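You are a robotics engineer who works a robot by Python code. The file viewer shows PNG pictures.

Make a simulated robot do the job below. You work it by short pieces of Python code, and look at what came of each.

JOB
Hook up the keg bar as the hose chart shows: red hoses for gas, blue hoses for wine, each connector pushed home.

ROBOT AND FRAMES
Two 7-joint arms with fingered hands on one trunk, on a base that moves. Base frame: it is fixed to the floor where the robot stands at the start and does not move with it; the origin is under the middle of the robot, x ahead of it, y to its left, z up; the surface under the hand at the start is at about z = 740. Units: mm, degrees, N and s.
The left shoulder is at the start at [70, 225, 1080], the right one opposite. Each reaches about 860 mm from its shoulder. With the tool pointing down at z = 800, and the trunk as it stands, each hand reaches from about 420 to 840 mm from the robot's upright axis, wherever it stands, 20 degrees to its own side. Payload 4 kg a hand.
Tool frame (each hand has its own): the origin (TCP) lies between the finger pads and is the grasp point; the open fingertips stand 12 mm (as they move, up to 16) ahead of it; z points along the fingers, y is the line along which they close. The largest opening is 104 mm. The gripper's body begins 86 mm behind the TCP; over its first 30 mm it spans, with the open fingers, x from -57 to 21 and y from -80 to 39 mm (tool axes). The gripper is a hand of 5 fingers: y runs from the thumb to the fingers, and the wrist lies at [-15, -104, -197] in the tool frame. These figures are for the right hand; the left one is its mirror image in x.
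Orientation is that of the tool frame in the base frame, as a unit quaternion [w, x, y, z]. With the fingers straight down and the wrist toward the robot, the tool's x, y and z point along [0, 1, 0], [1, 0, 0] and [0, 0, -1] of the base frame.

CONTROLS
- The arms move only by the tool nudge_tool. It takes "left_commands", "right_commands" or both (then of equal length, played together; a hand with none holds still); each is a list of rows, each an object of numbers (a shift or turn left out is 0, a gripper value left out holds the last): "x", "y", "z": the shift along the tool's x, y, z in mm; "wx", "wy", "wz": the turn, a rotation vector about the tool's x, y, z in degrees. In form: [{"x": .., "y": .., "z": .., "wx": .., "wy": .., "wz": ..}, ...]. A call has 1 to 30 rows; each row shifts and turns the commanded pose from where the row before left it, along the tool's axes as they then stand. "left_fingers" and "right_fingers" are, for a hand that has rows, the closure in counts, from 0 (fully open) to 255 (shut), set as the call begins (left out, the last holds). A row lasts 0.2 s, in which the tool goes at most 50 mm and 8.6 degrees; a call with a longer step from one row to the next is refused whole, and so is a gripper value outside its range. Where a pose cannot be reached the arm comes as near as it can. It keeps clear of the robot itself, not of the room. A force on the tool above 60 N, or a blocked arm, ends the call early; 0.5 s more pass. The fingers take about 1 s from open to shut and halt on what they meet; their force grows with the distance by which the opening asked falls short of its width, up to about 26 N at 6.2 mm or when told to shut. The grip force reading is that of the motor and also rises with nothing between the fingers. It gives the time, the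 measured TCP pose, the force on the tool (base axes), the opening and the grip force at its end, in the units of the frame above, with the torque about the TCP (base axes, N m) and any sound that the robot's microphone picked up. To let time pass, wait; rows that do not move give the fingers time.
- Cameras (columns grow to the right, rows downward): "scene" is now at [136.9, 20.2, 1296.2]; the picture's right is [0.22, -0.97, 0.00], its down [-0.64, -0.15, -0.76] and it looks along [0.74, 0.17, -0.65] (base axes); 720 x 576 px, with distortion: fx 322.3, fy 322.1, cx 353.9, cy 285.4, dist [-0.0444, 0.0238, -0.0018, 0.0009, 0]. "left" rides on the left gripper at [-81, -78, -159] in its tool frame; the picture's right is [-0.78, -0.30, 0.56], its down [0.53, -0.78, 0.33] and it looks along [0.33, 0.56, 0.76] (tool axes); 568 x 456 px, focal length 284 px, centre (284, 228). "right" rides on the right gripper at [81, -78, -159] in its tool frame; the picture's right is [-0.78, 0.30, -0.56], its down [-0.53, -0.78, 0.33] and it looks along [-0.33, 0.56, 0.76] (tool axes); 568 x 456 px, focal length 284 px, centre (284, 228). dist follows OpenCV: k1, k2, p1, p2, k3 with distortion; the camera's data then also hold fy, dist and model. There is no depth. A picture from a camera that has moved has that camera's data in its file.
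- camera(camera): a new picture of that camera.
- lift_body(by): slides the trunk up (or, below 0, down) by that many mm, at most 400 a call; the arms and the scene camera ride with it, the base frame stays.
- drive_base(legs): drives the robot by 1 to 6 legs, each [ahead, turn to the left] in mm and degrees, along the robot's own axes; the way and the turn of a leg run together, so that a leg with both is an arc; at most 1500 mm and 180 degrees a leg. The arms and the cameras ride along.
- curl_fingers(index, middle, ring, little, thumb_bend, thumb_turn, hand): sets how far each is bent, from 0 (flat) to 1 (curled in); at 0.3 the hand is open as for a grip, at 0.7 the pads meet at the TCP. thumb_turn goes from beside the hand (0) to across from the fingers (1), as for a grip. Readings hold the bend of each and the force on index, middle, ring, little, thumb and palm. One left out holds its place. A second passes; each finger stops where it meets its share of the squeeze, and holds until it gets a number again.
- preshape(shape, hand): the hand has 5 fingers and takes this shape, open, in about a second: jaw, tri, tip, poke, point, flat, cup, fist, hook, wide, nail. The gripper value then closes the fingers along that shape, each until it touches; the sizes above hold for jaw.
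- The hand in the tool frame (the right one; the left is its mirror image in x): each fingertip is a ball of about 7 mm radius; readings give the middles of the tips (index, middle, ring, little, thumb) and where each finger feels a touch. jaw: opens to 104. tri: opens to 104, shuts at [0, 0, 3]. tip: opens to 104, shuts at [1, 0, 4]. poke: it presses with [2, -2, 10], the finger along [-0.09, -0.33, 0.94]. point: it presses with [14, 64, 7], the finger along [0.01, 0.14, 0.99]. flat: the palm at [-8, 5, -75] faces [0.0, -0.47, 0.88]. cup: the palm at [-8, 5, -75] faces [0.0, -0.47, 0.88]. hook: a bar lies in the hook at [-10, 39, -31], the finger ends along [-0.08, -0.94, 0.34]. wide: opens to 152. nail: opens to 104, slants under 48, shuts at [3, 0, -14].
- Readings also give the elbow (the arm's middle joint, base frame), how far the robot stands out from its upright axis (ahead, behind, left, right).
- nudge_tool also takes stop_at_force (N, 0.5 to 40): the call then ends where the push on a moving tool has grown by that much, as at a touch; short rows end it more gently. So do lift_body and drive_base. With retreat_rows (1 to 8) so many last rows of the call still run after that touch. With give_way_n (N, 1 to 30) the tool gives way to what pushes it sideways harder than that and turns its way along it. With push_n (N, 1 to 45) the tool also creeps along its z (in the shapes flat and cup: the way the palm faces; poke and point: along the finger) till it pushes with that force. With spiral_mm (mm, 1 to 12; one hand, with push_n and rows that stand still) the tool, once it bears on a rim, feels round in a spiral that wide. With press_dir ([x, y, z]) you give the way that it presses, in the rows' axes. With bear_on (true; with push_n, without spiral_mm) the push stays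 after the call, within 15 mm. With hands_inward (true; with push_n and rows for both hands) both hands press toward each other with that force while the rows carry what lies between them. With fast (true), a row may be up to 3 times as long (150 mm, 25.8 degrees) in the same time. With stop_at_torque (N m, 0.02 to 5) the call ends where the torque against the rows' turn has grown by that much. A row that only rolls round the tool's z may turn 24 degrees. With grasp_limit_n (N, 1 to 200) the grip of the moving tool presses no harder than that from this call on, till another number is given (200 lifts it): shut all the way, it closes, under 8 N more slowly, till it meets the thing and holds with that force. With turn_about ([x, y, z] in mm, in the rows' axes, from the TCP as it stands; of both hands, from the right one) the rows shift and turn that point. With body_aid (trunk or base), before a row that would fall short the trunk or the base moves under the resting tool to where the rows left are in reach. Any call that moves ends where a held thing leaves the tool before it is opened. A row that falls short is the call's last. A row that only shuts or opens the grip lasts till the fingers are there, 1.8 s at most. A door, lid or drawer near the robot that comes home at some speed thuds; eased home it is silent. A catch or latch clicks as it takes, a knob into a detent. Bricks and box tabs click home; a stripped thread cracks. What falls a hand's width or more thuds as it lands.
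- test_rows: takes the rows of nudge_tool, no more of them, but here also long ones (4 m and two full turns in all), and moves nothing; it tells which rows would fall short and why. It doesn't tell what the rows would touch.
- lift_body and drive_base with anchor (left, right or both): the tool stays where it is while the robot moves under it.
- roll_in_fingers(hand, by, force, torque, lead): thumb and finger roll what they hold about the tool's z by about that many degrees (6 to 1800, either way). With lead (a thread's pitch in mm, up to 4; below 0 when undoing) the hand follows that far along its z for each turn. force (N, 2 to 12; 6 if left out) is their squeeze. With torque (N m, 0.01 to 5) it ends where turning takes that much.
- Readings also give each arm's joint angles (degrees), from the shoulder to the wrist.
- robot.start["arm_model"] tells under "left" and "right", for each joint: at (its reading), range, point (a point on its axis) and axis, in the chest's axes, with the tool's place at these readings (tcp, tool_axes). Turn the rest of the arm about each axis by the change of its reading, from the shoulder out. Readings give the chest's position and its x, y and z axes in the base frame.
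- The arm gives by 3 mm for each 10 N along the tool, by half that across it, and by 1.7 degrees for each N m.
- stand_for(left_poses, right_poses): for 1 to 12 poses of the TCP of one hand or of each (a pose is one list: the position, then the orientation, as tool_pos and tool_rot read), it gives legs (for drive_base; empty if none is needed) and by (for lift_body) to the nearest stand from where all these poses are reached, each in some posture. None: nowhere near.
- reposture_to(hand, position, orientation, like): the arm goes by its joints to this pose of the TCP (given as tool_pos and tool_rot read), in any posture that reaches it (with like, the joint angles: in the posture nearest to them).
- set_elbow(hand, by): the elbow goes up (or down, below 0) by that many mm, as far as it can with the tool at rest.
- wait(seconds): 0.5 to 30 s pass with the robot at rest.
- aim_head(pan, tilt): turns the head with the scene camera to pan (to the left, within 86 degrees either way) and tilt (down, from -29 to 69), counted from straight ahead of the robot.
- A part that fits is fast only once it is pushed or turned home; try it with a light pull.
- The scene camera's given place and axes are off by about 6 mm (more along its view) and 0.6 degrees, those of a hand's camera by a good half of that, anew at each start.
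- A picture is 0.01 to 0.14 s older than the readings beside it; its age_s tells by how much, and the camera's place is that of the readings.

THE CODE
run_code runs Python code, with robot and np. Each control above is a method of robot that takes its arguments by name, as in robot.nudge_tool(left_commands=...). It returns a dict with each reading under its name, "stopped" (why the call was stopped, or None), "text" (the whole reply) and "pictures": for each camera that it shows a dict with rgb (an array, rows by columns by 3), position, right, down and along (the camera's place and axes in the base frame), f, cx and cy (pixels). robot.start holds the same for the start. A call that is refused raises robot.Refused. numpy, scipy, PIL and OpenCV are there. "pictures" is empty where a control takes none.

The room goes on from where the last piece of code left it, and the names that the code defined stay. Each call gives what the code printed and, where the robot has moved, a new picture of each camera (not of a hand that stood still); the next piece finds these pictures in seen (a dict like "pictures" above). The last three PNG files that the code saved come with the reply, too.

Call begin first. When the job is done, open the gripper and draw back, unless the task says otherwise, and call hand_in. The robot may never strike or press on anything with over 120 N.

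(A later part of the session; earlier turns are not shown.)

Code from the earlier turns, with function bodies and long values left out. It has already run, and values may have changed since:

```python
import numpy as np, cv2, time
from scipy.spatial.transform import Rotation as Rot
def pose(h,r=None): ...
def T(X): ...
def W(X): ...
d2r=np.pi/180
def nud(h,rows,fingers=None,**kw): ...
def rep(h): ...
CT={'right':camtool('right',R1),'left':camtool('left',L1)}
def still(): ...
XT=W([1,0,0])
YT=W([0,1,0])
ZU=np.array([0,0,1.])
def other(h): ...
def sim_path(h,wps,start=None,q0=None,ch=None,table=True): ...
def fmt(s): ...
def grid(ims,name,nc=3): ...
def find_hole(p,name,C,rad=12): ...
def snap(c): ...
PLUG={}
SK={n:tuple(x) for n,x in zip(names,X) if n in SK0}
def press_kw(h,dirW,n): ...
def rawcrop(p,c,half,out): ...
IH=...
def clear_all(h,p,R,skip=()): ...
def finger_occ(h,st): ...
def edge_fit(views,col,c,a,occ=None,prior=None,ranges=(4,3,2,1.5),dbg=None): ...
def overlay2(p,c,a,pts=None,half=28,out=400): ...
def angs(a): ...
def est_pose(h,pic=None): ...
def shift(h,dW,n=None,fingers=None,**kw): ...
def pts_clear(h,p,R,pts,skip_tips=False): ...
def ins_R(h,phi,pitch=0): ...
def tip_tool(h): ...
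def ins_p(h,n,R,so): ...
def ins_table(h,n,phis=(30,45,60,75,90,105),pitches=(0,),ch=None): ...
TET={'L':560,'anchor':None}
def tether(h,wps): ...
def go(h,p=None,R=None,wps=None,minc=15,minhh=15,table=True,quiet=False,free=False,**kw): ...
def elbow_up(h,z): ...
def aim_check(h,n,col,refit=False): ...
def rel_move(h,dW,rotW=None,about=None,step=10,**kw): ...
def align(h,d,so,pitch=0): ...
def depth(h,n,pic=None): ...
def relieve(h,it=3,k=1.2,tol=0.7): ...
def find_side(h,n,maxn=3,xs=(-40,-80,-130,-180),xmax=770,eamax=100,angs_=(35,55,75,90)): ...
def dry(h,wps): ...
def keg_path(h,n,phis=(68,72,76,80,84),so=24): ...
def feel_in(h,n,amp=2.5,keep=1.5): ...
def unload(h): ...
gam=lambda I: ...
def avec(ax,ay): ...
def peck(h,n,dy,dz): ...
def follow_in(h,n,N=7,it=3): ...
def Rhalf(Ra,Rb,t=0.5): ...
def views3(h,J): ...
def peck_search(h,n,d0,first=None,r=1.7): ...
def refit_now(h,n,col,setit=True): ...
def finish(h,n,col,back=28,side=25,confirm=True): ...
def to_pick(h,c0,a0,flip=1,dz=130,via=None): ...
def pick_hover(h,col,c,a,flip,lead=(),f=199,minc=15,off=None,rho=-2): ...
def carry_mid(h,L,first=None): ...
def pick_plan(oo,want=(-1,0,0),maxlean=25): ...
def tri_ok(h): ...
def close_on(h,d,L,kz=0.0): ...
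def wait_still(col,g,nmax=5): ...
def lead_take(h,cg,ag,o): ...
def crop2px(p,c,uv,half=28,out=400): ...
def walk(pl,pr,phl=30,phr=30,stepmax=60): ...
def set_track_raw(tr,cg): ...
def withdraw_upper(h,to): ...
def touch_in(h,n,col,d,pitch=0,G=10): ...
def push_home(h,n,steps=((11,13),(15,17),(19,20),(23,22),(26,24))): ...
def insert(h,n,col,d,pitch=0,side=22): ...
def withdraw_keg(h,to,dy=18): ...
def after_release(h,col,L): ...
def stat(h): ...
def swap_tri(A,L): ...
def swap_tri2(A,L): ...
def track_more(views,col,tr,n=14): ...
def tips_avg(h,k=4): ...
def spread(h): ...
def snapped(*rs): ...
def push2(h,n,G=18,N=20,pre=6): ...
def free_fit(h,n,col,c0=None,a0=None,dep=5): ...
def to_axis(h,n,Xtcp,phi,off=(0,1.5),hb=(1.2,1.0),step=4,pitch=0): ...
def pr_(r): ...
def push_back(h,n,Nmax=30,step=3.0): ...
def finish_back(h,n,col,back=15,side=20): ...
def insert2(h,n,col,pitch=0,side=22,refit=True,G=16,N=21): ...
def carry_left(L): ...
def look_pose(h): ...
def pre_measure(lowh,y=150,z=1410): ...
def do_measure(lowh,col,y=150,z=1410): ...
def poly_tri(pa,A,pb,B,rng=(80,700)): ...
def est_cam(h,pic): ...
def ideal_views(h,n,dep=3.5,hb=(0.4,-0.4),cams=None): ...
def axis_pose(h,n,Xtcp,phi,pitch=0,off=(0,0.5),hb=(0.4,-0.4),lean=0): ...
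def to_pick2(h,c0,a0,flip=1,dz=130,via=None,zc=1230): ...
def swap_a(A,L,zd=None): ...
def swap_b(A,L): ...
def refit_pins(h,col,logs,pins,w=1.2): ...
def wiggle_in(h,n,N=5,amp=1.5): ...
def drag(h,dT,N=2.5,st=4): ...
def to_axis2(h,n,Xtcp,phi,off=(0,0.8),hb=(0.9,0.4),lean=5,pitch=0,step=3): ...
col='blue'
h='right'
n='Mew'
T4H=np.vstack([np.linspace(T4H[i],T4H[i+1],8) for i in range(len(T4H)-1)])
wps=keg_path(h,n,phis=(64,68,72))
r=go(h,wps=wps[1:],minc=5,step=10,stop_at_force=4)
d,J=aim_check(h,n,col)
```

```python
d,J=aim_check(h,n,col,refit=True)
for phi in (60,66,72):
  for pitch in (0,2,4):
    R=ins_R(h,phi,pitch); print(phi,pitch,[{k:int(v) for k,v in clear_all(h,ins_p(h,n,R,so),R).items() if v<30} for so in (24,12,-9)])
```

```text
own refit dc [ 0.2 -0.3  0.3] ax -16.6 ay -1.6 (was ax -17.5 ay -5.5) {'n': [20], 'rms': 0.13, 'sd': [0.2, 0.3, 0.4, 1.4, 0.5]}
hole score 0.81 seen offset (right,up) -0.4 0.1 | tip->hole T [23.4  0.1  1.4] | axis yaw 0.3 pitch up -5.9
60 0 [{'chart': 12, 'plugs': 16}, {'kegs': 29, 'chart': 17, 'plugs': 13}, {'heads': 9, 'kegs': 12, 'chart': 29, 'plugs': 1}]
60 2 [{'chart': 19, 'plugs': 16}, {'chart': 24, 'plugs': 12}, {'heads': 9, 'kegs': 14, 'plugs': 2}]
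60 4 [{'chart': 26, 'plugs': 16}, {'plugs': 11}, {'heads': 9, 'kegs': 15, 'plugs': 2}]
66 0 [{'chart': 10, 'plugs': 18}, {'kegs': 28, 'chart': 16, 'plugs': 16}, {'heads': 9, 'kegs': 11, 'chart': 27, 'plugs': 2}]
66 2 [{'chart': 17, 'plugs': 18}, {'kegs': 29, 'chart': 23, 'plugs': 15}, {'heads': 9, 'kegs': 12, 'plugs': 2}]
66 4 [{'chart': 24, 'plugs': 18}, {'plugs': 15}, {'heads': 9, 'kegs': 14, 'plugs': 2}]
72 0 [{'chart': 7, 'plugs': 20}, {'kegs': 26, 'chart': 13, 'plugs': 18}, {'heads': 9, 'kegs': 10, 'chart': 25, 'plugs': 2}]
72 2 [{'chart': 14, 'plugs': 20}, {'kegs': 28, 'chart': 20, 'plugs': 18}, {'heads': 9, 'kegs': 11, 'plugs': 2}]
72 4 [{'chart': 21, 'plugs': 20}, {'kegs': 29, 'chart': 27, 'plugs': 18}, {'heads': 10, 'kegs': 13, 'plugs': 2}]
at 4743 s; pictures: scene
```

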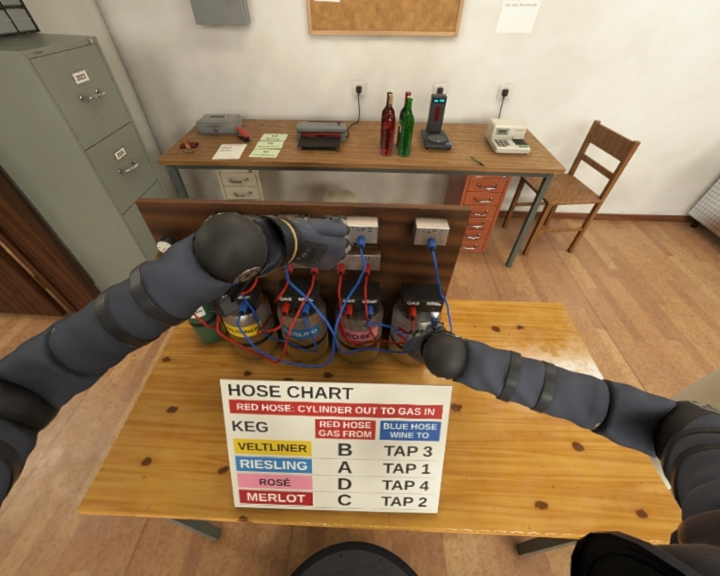

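```python
ok,dd=insert2(h,n,col,2,side=5,G=15,N=20)
```

```text
own refit dc [ 0.3 -0.1  0.2] ax -16.4 ay 0.0 (was ax -16.6 ay -1.6) {'n': [20], 'rms': 0.09, 'sd': [0.2, 0.2, 0.4, 1.1, 0.5]}
hole score 0.79 seen offset (right,up) -0.6 0.1 | tip->hole T [23.4  0.2  2.1] | axis yaw 0.6 pitch up -7.5
own refit dc [ 0. -0.  0.] ax -16.7 ay 1.2 (was ax -16.4 ay 0.0) {'n': [19], 'rms': 0.12, 'sd': [0.2, 0.3, 0.3, 1.0, 0.4]}
hole score 0.30 seen offset (right,up) -2.9 -3.1 | tip->hole T [11.3  0.2 -0.6] | axis yaw 0.2 pitch up -2.0
STOPPED: stopped in row 8 (right hand): the force on the tool changed by as much as was asked; the commanded pose now l
Mew tip rel hole [ 0.7  0.7 -0.6] F [-4.3 -0.4  0.2] gap 7.6 [5.6, 4.2, 0.1, 0.0, 9.9, 0.0]
snap False
refit [-0.7 -2.5 10.4] ax -17.1 ay 2.5 {'n': [19], 'rms': 0.08, 'sd': [0.3, 0.4, 0.6, 1.2, 0.5]} | axis yaw,pitch [ 1.2 -4. ] tip [ 1.7  1.1 -1.3]
at 4752 s; pictures: scene, right, a.png
```

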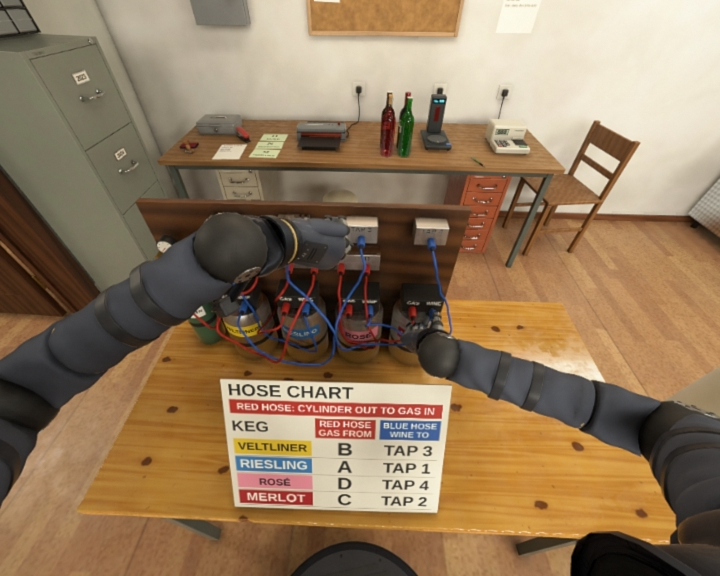

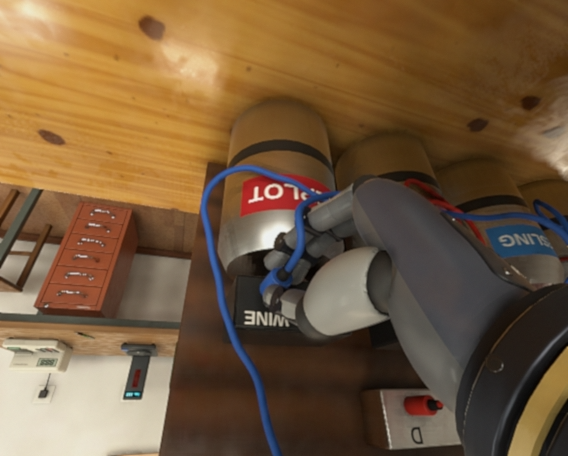

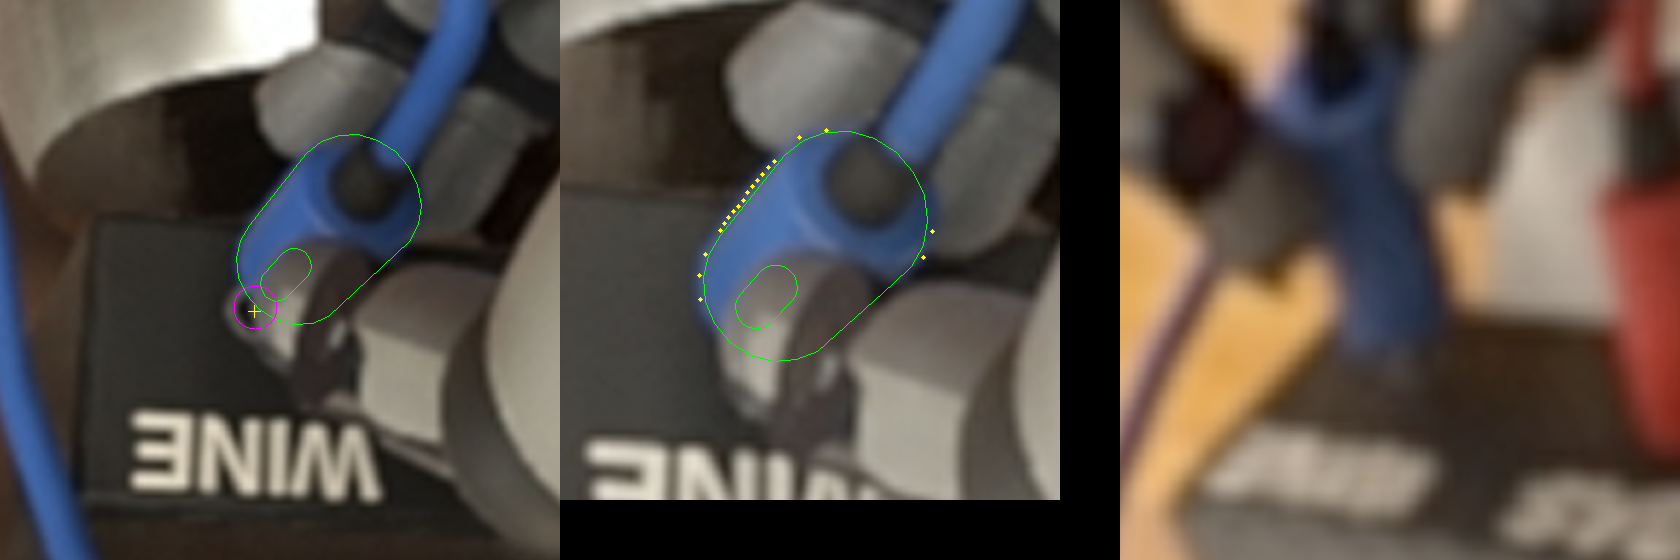

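```python
print(IH[h][0],angs(IH[h][1]))
grid(ideal_views(h,n,0.7,(0.6,0.1),cams=['right','left','scene']),'a.png',3)
```

```text
[-0.9 -1.9 10.1] ax -16.4 ay 0.0
at 4752 s; pictures: a.png
```

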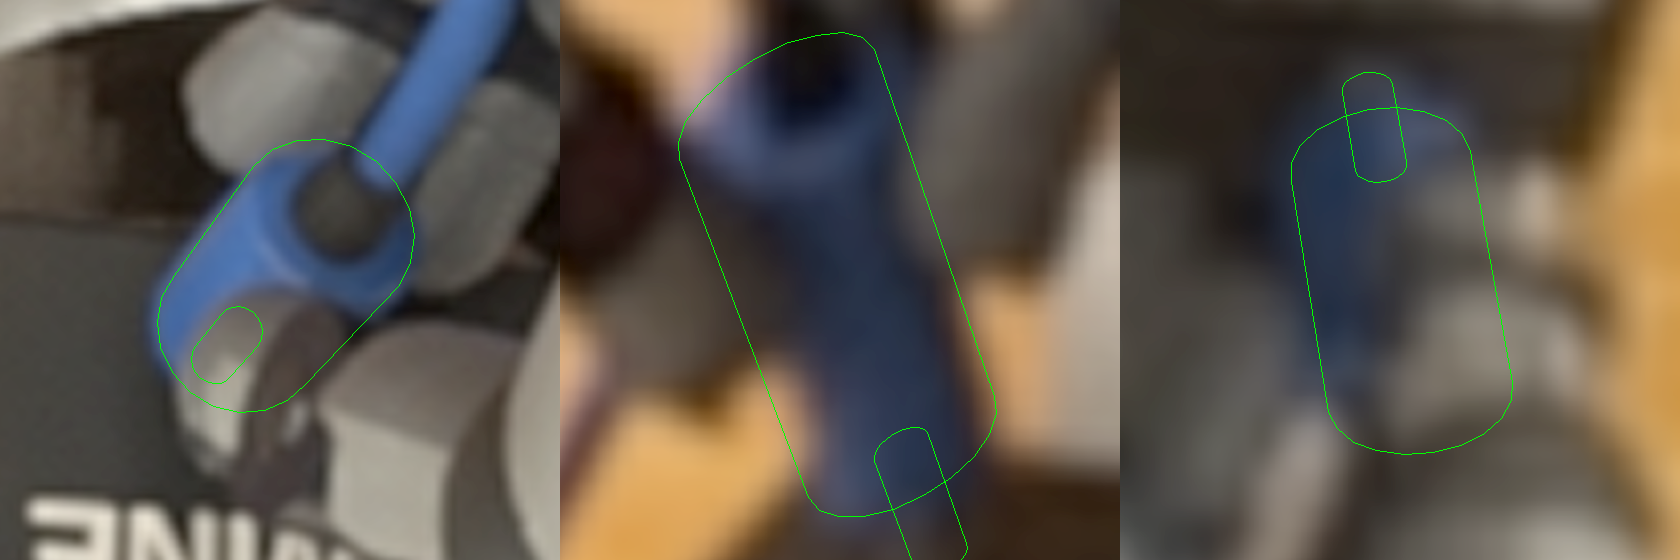

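```python
o_=feel_in(h,n,amp=2.0); dd=wiggle_in(h,n,5,1.5)
```

```text
base [-2.3 -0.7  0.4]
[-2.  -1.   0.8] [-2.   1.3 -0. ]
[-2.3  0.1 -0.9] [-3.4 -0.2  1.4]
[]
Mew tip rel hole [ 1.3  0.4 -0.9] F [-5.1 -0.4  0.2] gap 7.9 [5.8, 5.6, 0.1, 0.0, 10.2, 0.0]
at 4764 s; pictures: scene
```

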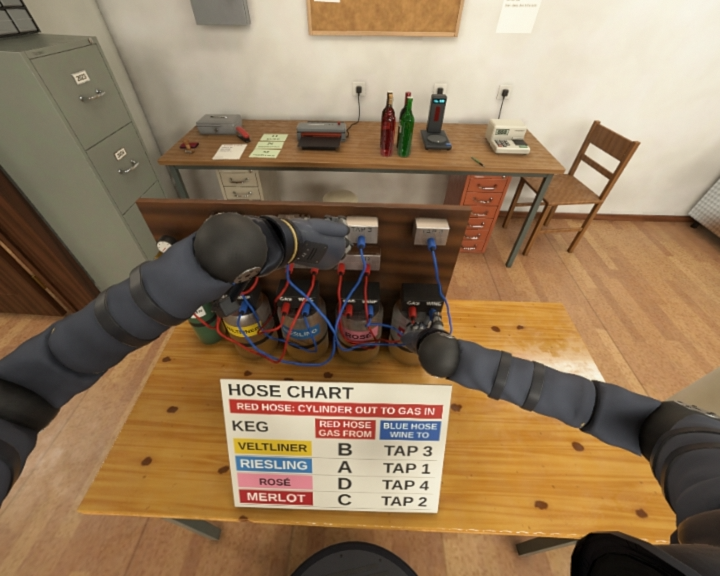

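```python
unload(h); shift(h,-XT*9,n=3); nud(h,[{}]*2,fingers=255,grasp_limit_n=8); depth(h,n)
```

```text
Mew tip rel hole [-8.1 -0.1 -1.3] F [ 0.1  0.7 -0.2] gap 7.3 [5.2, 5.0, 0.0, 0.0, 8.2, 0.0]
at 4769 s; pictures: scene, right
```

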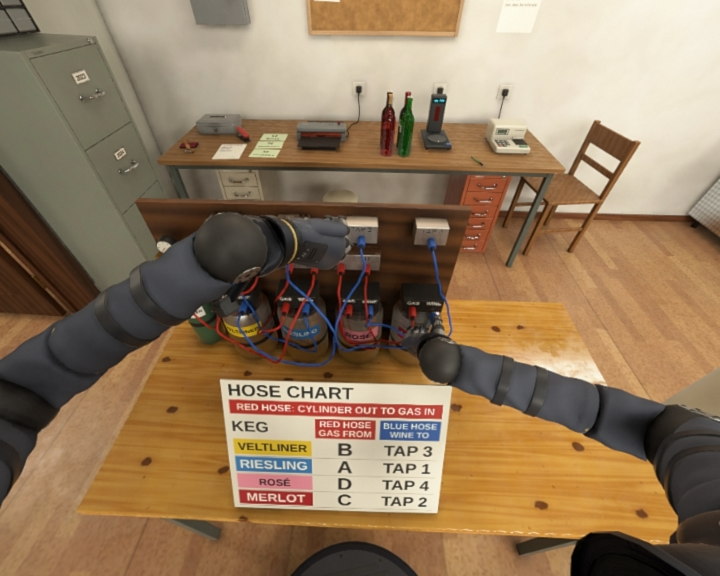

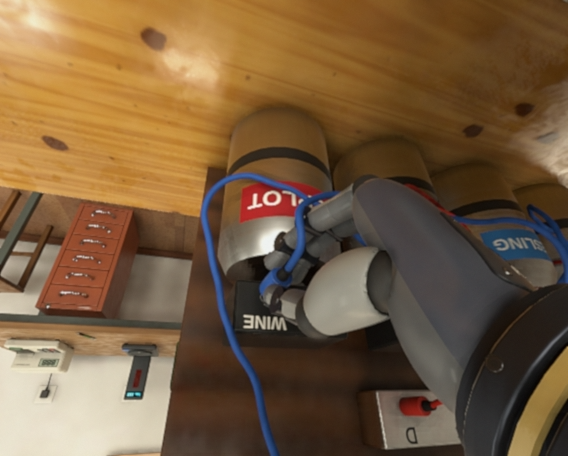

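```python
T0=dict(TET); TET['L']=0
p,R=pose('left'); print('cam now',T(p+R@CT['left'][0]))
res=find_side('left',n,maxn=4,xs=(-40,-80,-130),angs_=(20,35,55))
for o in res: print('cam',T(o[1]+o[2]@CT['left'][0]),'tcp',T(o[1]))
TET.update(T0)
```

```text
cam now [ 510.9  180.9 1224.7]
[ 750.1  -40.8 1141.1] (-130, 55, 290, (284, 50)) hand 31 plugs#28 arm 134 self 102 hh 88 jump 5 m 29 fail None q [59, 6, -72, 87, 21, -41, -80]
[ 732.8 -199.1 1140.6] (-80, 35, 230, (70, 70)) hand 33 plugs#17 arm 138 self 82 hh 72 jump 8 m 8 fail None q [66, -15, -68, 58, 75, -41, -129]
[ 719.6 -176.6 1157.8] (-130, 35, 230, (70, 70)) hand 43 plugs#28 arm 133 self 84 hh 69 jump 5 m 14 fail None q [63, -9, -71, 75, 44, -37, -93]
[ 761.6 -147.8 1183.9] (-80, 35, 290, (70, 70)) hand 38 taps#17 arm 150 self 90 hh 121 jump 8 m 11 fail None q [69, -12, -59, 59, 73, -48, -113]
cam [ 602.    81.  1125.8] tcp [ 750.1  -40.8 1141.1]
cam [ 652.   -24.6 1147.9] tcp [ 732.8 -199.1 1140.6]
cam [ 602.   -24.6 1147.9] tcp [ 719.6 -176.6 1157.8]
cam [ 652.     9.8 1197. ] tcp [ 761.6 -147.8 1183.9]
at 4769 s; pictures: none, as the robot has not moved
```

```python
o=res[2]; r=go('left',wps=[(o[1]+ZU*60+YT*60,Rhalf(pose('left')[1],o[2],0.7)),(o[1]+ZU*15,o[2])],free=True,step=15,stop_at_force=3); print(r['stopped'])
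still(); pl=snap('left'); q=est_cam('left',pl); p,R=est_pose(h); c=p+R@IH[h][0]; a=R@IH[h][1]
I=gam(overlay2(q,c,a,None,30,600))
hole=W(SK[n])+W([0,0.6,0.1])
grid([gam(rawcrop(q,c+a*12,35,700)),I],'a.png'); print(T(c+a*22-hole),T(q['position']))
```

```text
left T [ 720.  -175.4 1174.1] F [-0.   0.3  0.2] gap 32.4 ff [0.1, 0.0, 0.1, 0.0, 0.0, 0.0] q [77, -6, -87, 76, 46, -29, -74] elbT [ 443.3  248.6 1262.2]
None
[-8.  -0.2 -1.3] [ 600.9  -23.8 1163.6]
at 4783 s; pictures: scene, left, a.png
```

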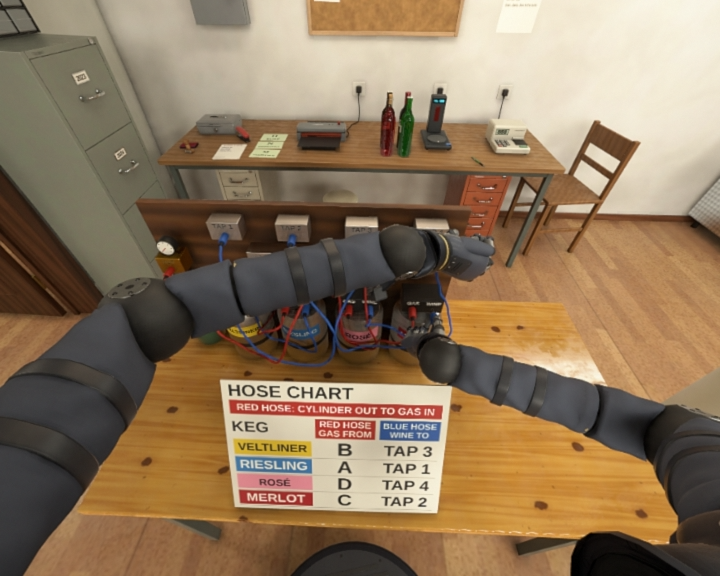

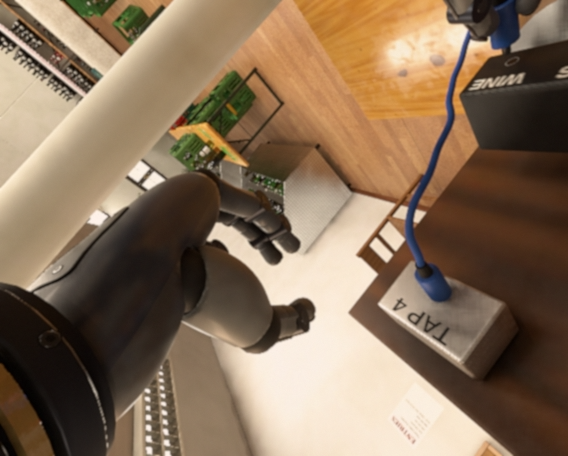

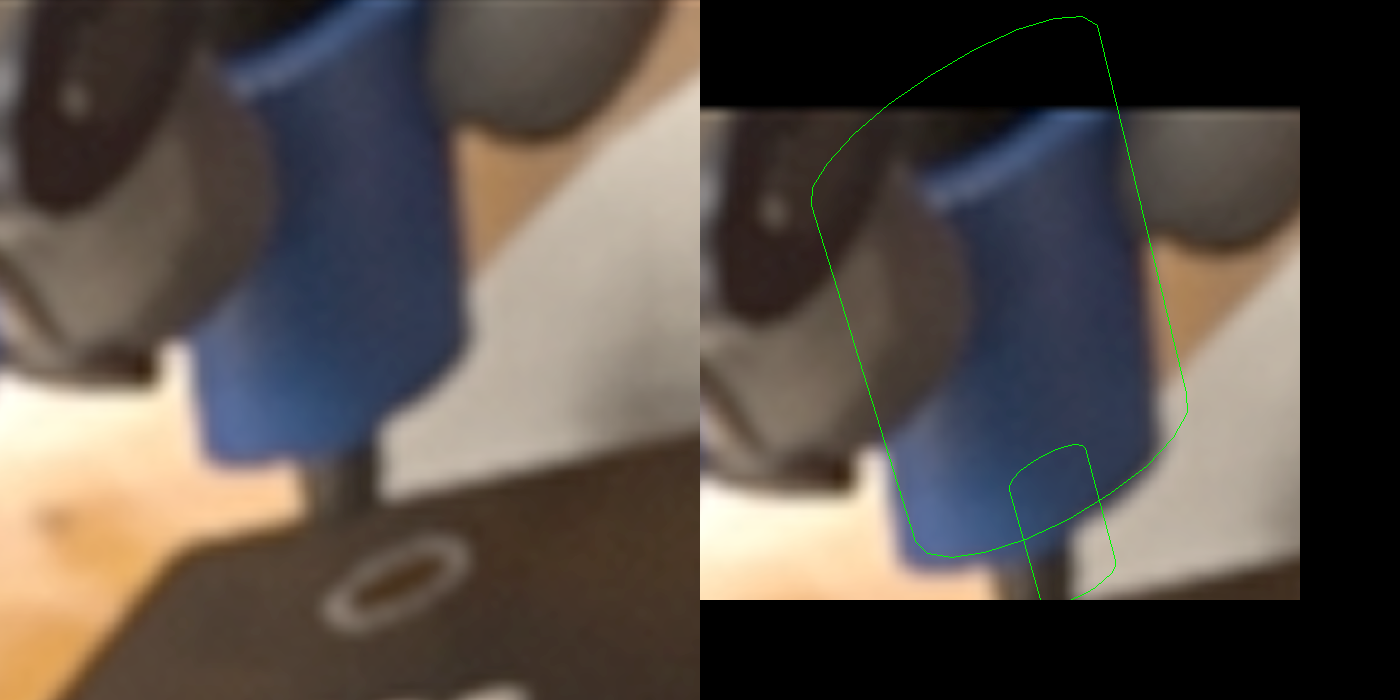

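```python
def reaim(hh,X,px):
    p,R=pose(hh); cp=p+R@CT[hh][0]; Rc=R@CT[hh][1]
    v0=Rc@np.array([(px[0]-284)/284,(px[1]-228)/284,1.]); v0/=np.linalg.norm(v0); v1=(X-cp)/np.linalg.norm(X-cp)
    Rw=Rot.align_vectors([v1],[v0])[0].as_matrix(); R1=Rw@R; return cp-R1@CT[hh][0],R1
for px in ((470,95),(450,110),(490,110)):
    p1,R1=reaim('left',W(SK[n])-XT*15,px); print(px,T(p1),fmt(sim_path('left',[(p1,R1)])), int(pts_clear('left',p1,R1,T4H)))
```

```text
(470, 95) [ 718.  -176.7 1149.2] hand 42 plugs#17 arm 182 self 94 hh 73 jump 7 m 14 fail None q [80, -9, -89, 71, 60, -32, -81] 51
(450, 110) [ 719.  -174.6 1138.9] hand 34 plugs#17 arm 181 self 90 hh 68 jump 8 m 13 fail None q [81, -10, -91, 70, 62, -33, -82] 43
(490, 110) [ 711.1 -181.7 1149.2] hand 48 plugs#17 arm 179 self 95 hh 72 jump 11 m 15 fail None q [79, -8, -87, 71, 66, -32, -88] 56
at 4783 s; pictures: none, as the robot has not moved
```

```python
p1,R1=reaim('left',W(SK[n])-XT*15,(470,95)); r=go('left',p1,R1,free=True,step=10,ang=4,stop_at_force=3,quiet=True)
def two_cam(h,n,col):
    still(); o=other(h); pl=snap(o); pr=snap(h); ql=est_cam(o,pl); qr=est_cam(h,pr); p,R=est_pose(h,pr)
    uv,sc,I,ab=find_hole(ql,n,W(SK[n]),5); print('hole in side cam score %.2f'%sc,ab)
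    if sc>0.5: ql['position']=ql['position']+(W([0,0.6,0.1])-(-YT*ab[0]+ZU*ab[1]))
    c0=p+R@IH[h][0]; a0=R@IH[h][1]; oc=finger_occ(h,pr['st']); oc=(p+oc[0]@R.T,oc[1]); dbg={}
    c,a,inf=edge_fit([qr,ql],col,c0,a0,oc,prior=lambda c,a:np.r_[(c-c0)*0.5,(a-a0)*5],dbg=dbg)
    ct,at_=R.T@(c-p),R.T@a; print('fit',ct,angs(at_),inf,'tip rel hole',T(c+a*22-W(SK[n]))-[0,0.6,0.1],'yaw,pitch',T(a)[1:]/d2r)
    J=gam(overlay2(ql,c,a,dbg.get(1),34,600))
    return ct,at_,[gam(overlay2(qr,c,a,dbg.get(0),28,600)),J]
ct,at_,ims=two_cam(h,n,col); grid(ims,'a.png')
```

```text
hole in side cam score 0.79 (np.float64(0.625), np.float64(-0.625))
fit [-0.4 -0.9 12.1] ax -11.1 ay -2.8 {'n': [19, 18], 'rms': 0.13, 'sd': [0.2, 0.1, 0.2, 0.7, 0.7]} tip rel hole [-5.9 -3.1 -2.4] yaw,pitch [-6.2 -1. ]
at 4789 s; pictures: scene, left, a.png
```

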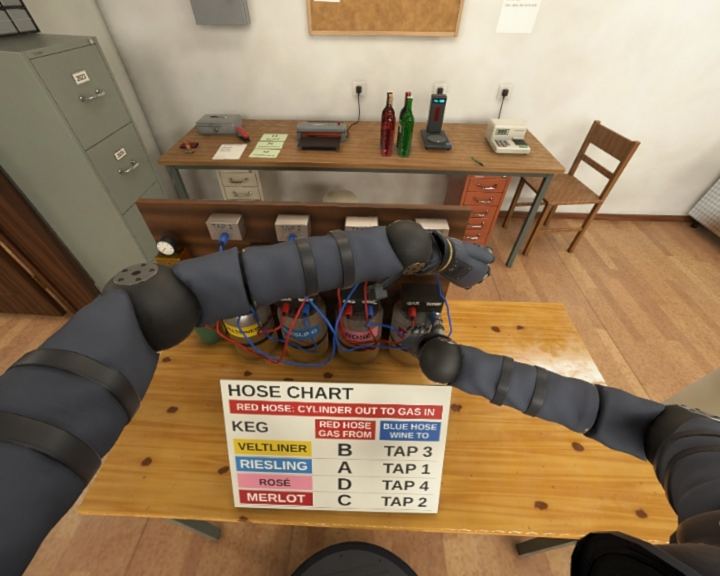

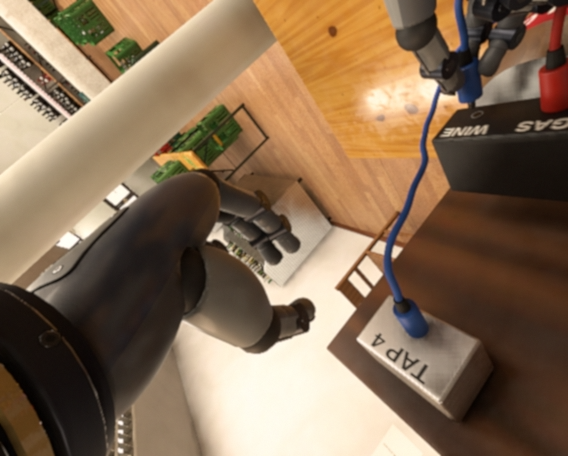

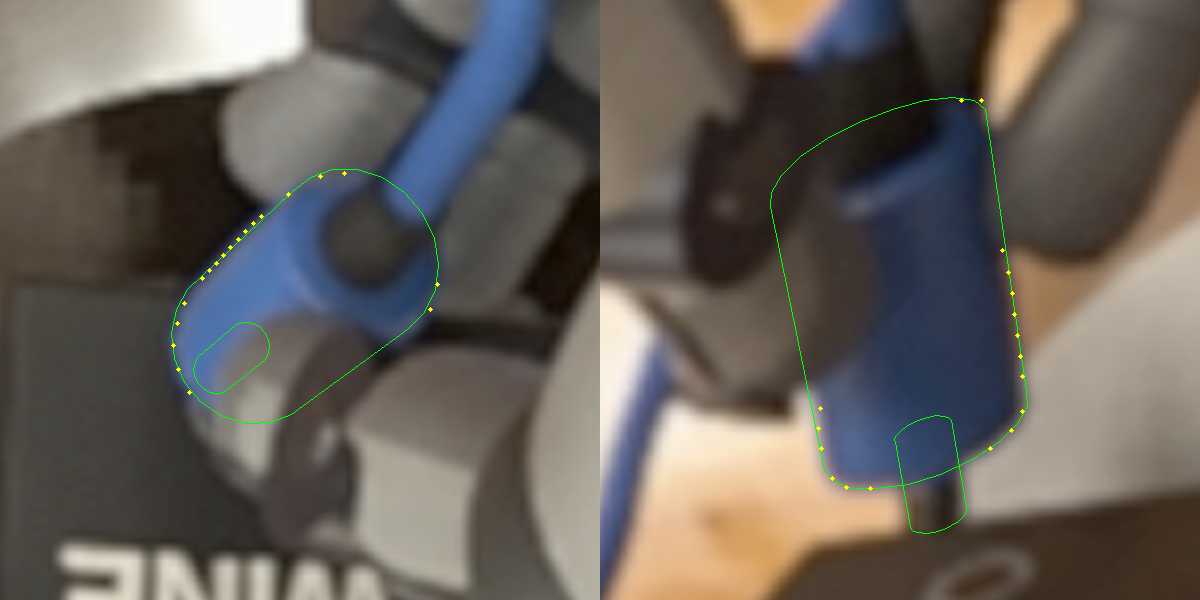

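```python
IH[h]=(np.array([-0.2,-1.3,10.8]),avec(-11.5,-2.8))
p,R=est_pose(h); d=T(W(SK[n])+W([0,0.6,0.1])-(p+R@tip_tool(h))); print(d)
align(h,d,7,1.0); depth(h,n); p,R=pose(h); print({k:int(v) for k,v in clear_all(h,p,R).items() if v<30},{k:int(v) for k,v in clear_all(h,p+XT*16,R).items() if v<30})
ct,at_,ims=two_cam(h,n,col); grid(ims,'a.png')
```

```text
[7.6 3.  1.7]
Mew tip rel hole [-7.5  0.8  0.3] F [ 0.8  0.5 -0.7] gap 6.4 [5.1, 5.2, 0.0, 0.1, 8.3, 0.1]
{'heads': 27, 'kegs': 26, 'chart': 17, 'plugs': 17} {'heads': 11, 'kegs': 13, 'chart': 26, 'plugs': 7}
hole in side cam score 0.81 (np.float64(0.875), np.float64(-0.875))
fit [-0.6  0.1 12.2] ax -10.1 ay -4.8 {'n': [16, 17], 'rms': 0.12, 'sd': [0.1, 0.1, 0.2, 0.7, 0.9]} tip rel hole [-5.4 -0.5 -0.6] yaw,pitch [-2.   0.5]
at 4794 s; pictures: scene, right, a.png
```

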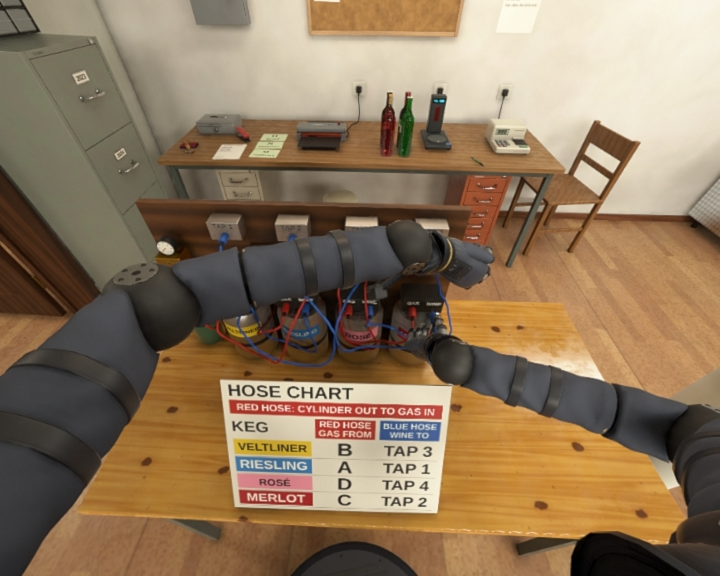

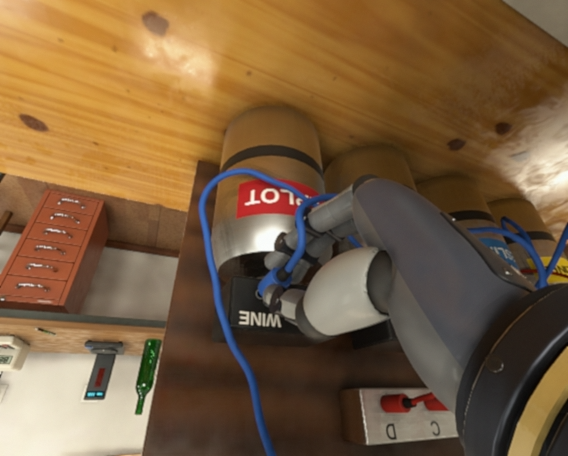

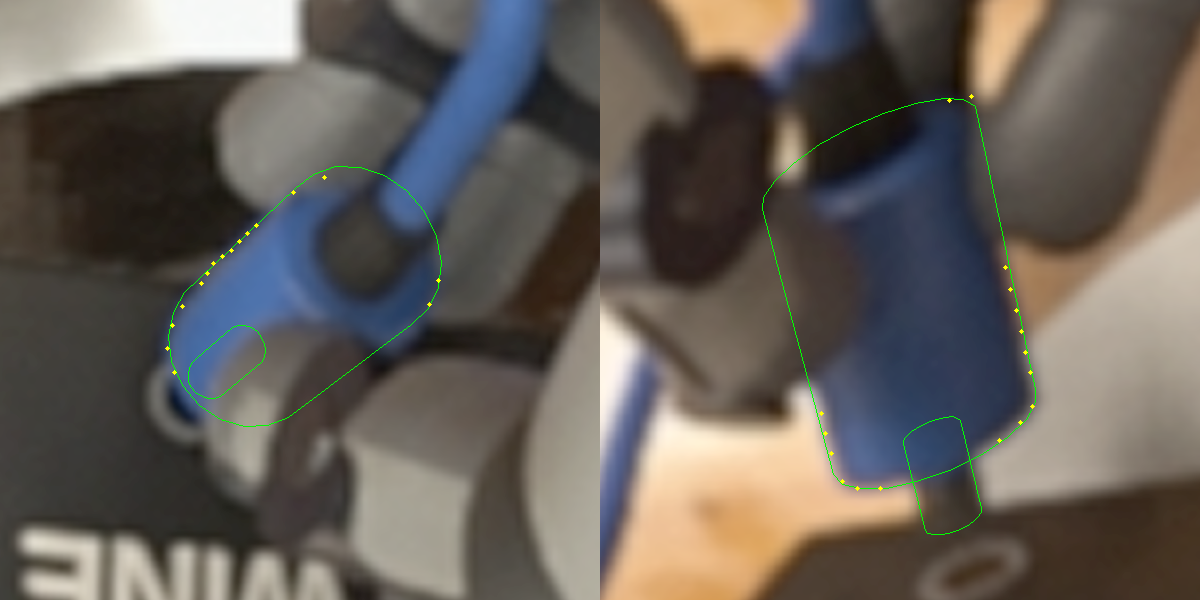

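```python
shift(h,W([2,0.5,0.4]),n=1); nud(h,[{}],fingers=255,grasp_limit_n=10)
r=shift(h,XT*12,n=12,stop_at_force=3)
r=nud(h,[{}]*8,**press_kw(h,XT,5)); dd=depth(h,n)
ct,at_,ims=two_cam(h,n,col); grid(ims,'a.png')
```

```text
STOPPED: stopped in row 9 (right hand): the force on the tool changed by as much as was asked; the commanded pose now l
Mew tip rel hole [2.1 1.4 1.4] F [-3.  -0.4 -1.2] gap 6.1 [6.7, 5.0, 0.0, 0.1, 10.0, 0.0]
hole in side cam score 0.47 (np.float64(1.125), np.float64(-0.125))
fit [ 0.6 -1.3 10.1] ax -7.8 ay -4.2 {'n': [19, 16], 'rms': 0.1, 'sd': [0.1, 0.1, 0.1, 0.5, 0.5]} tip rel hole [ 2.2 -1.3  0.8] yaw,pitch [-4.  -0.9]
at 4803 s; pictures: scene, right, a.png
```

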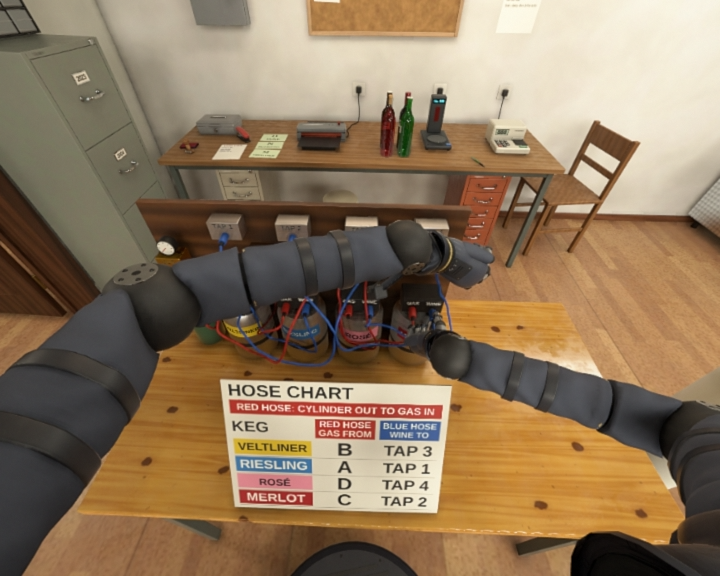

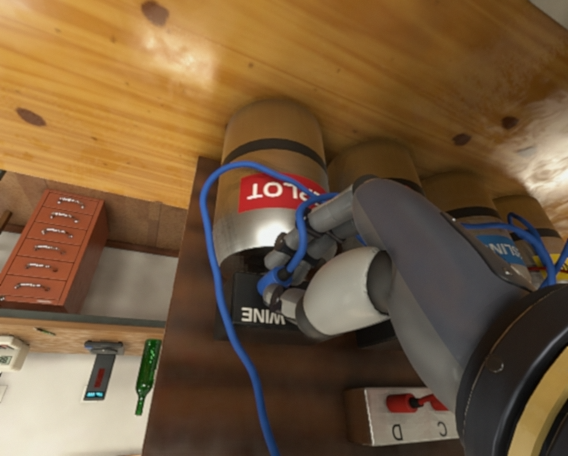

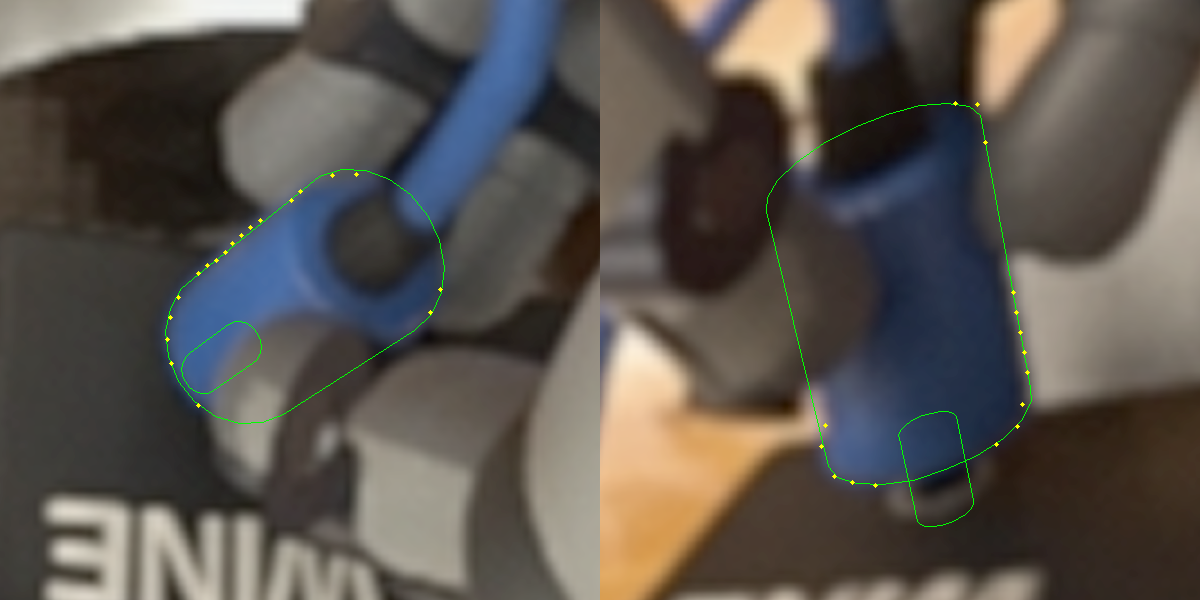

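```python
IH[h]=(ct.copy(),at_.copy())
rel_move(h,np.zeros(3),ZU*3.0*d2r); relieve(h,2); dd=follow_in(h,n,N=6.5)
if dd[0]<3.5: dd=wiggle_in(h,n,5,1.2)
ct,at_,ims=two_cam(h,n,col); grid(ims,'a.png')
```

```text
Mew tip rel hole [ 1.6 -0.6  0.1] F [-6.4 -0.9  0. ] gap 6.1 [6.8, 4.9, 0.1, 0.1, 10.7, 0.1]
Mew tip rel hole [ 1.8 -0.9  0.4] F [-6.8 -0.6 -0.8] gap 6.0 [6.8, 5.5, 0.0, 0.0, 10.9, 0.0]
Mew tip rel hole [ 2.7 -1.3  0.7] F [-6.2  0.6  0.2] gap 6.0 [6.8, 5.9, 0.0, 0.0, 10.6, 0.0]
[]
Mew tip rel hole [ 2.9 -0.9  1. ] F [-5.3  0.6 -0.6] gap 6.0 [6.8, 6.0, 0.0, 0.0, 10.5, 0.0]
hole in side cam score 0.35 (np.float64(1.125), np.float64(-0.875))
fit [ 0.5 -1.  10.1] ax -8.6 ay -4.4 {'n': [18, 16], 'rms': 0.11, 'sd': [0.1, 0.1, 0.1, 0.5, 0.6]} tip rel hole [ 3.4 -1.1  0.7] yaw,pitch [-0.2 -0.6]
at 4816 s; pictures: scene, right, a.png
```

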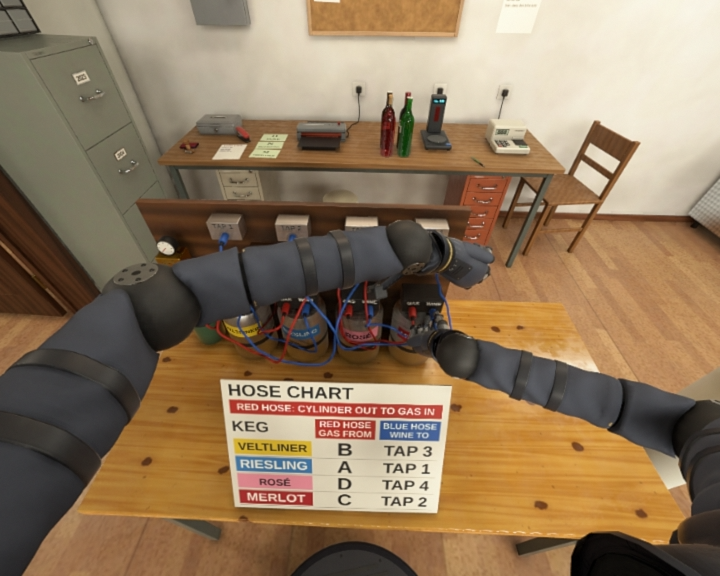

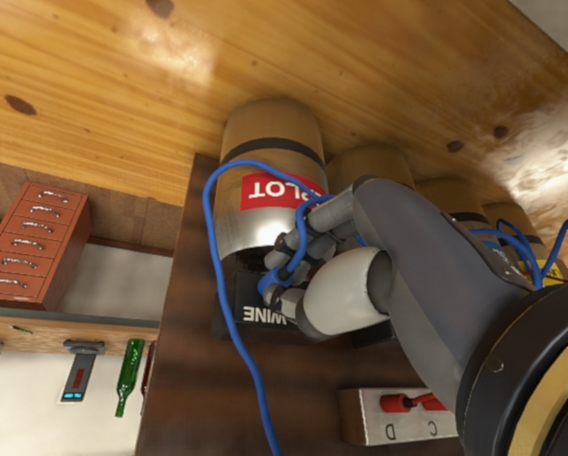

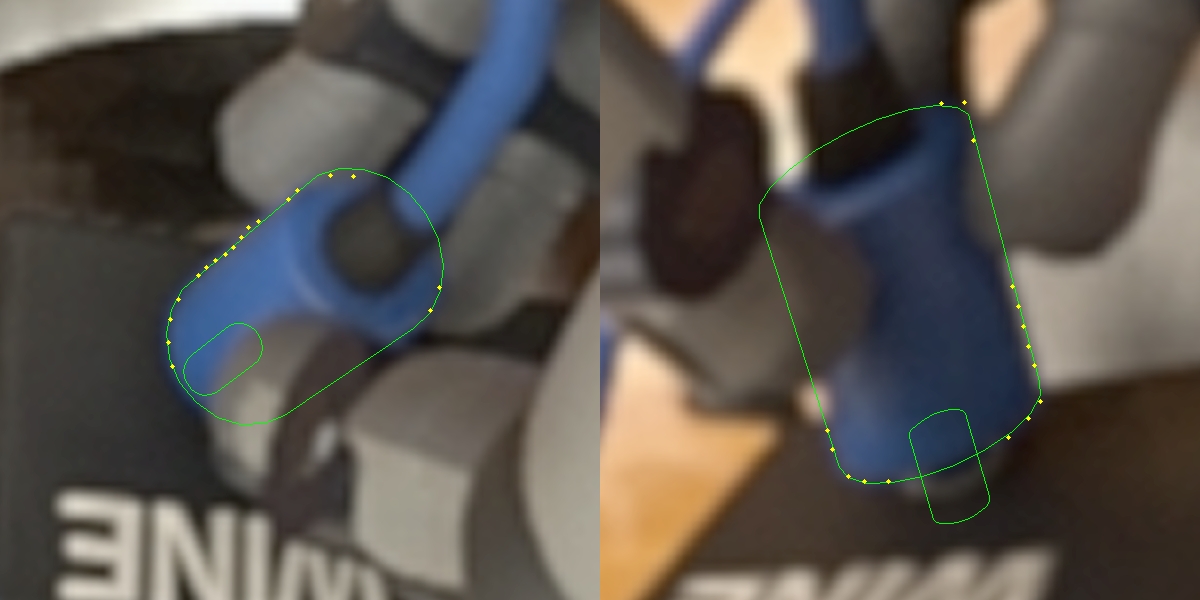

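```python
ok=push2(h,n,G=16,N=22); print('snap',ok)
ct,at_,ims=two_cam(h,n,col); grid(ims,'a.png')
```

```text
Mew tip rel hole [ 3.6 -0.1  0.6] F [-6.6 -0.3  1.1] gap 5.7 [9.4, 7.8, 0.0, 0.0, 17.1, 0.0]
spread 18.8
Mew tip rel hole [4.4 0.4 0.4] F [-12.    0.7   1.2] gap 5.8 [10.5, 8.0, 0.0, 0.0, 19.1, 0.0]
  spread 18.9 [[10.2, 11.3, 4.7], [-8.7, 8.0, 4.5], [0.9, -11.2, 1.7]]
>> heard: snap
Mew tip rel hole [8.4 0.9 0.5] F [-14.6  -0.4   2.2] gap 5.8 [10.4, 8.2, 0.1, 0.0, 19.5, 0.0]
  spread 18.2 [[9.5, 10.4, 3.9], [-8.7, 8.0, 4.5], [0.9, -11.2, 1.7]]
snap True
hole in side cam score 0.23 (np.float64(4.375), np.float64(0.875))
fit [ 1.7 -1.5  8.9] ax -7.5 ay -6.6 {'n': [17, 13], 'rms': 0.11, 'sd': [0.2, 0.1, 0.1, 0.6, 0.6]} tip rel hole [ 7.6 -0.9  1. ] yaw,pitch [-2.   1.2]
at 4827 s; pictures: scene, right, a.png
```

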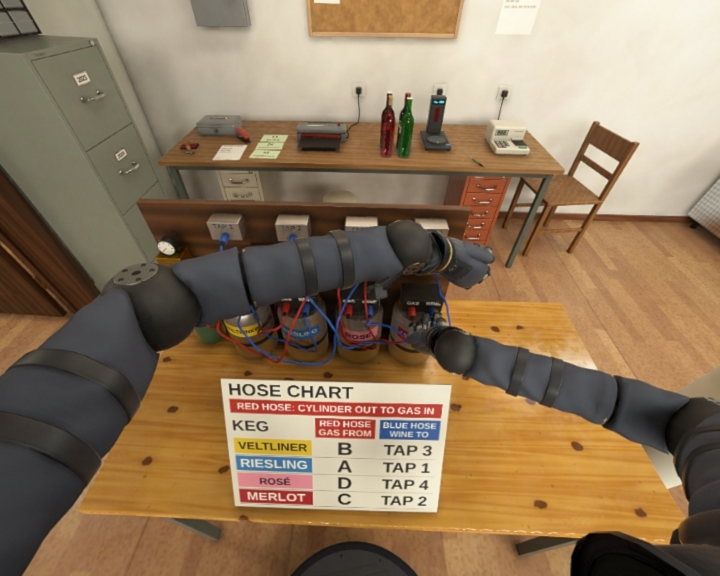

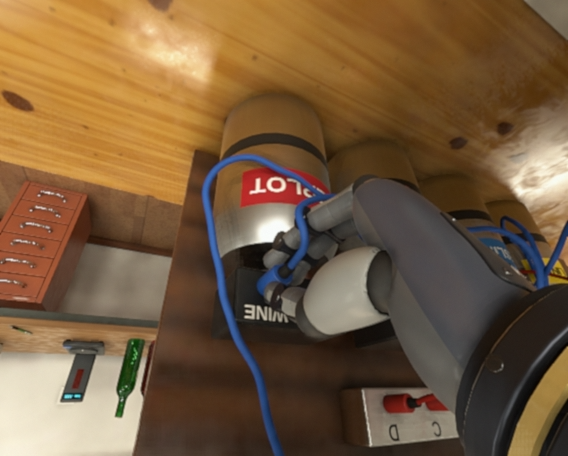

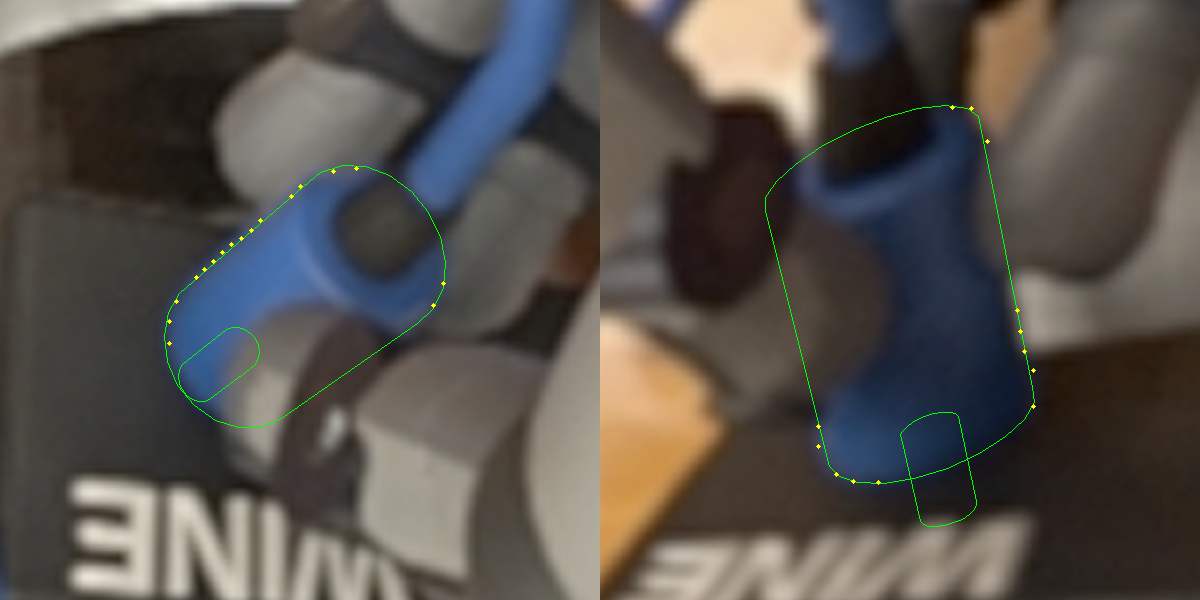

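```python
nud(h,[{}],fingers=255,grasp_limit_n=12); finish(h,n,col,20,5,confirm=False); print(TET,sorted(PLUG))
```

```text
pull [4.1 0.4 0.3] after 4.1 mm
Mew tip rel hole [ 6.4 -1.1  0.6] F [ 5.   0.6 -0.2] gap 3.2 [6.0, 6.4, 0.0, 0.0, 8.3, 0.0]
holds True
right T [ 692.2 -151.   965.3] F [1.1 0.5 0.1] gap 31.2 ff [0.1, 0.1, 0.1, 0.1, 0.0, 0.0] q [28, 51, -60, 114, 3, -64, -82] elbT [ 376.9 -420.7 1139.2]
None
{'heads': 33, 'kegs': 34, 'chart': 18, 'plugs': -4}
Mew gap to face -0.4 {'n': [37], 'rms': 0.07, 'sd': [0.5, 0.3, 0.2, 0.6, 0.7]}
{'L': 0, 'anchor': None} ['A', 'B', 'C', 'D', 'IN', 'Meg', 'Mew', 'OUT', 'Rig', 'Riw', 'Rog', 'Row', 'T1', 'T2', 'T3', 'T4', 'Veg', 'Vew']
at 4841 s; pictures: scene, right, a.png
```

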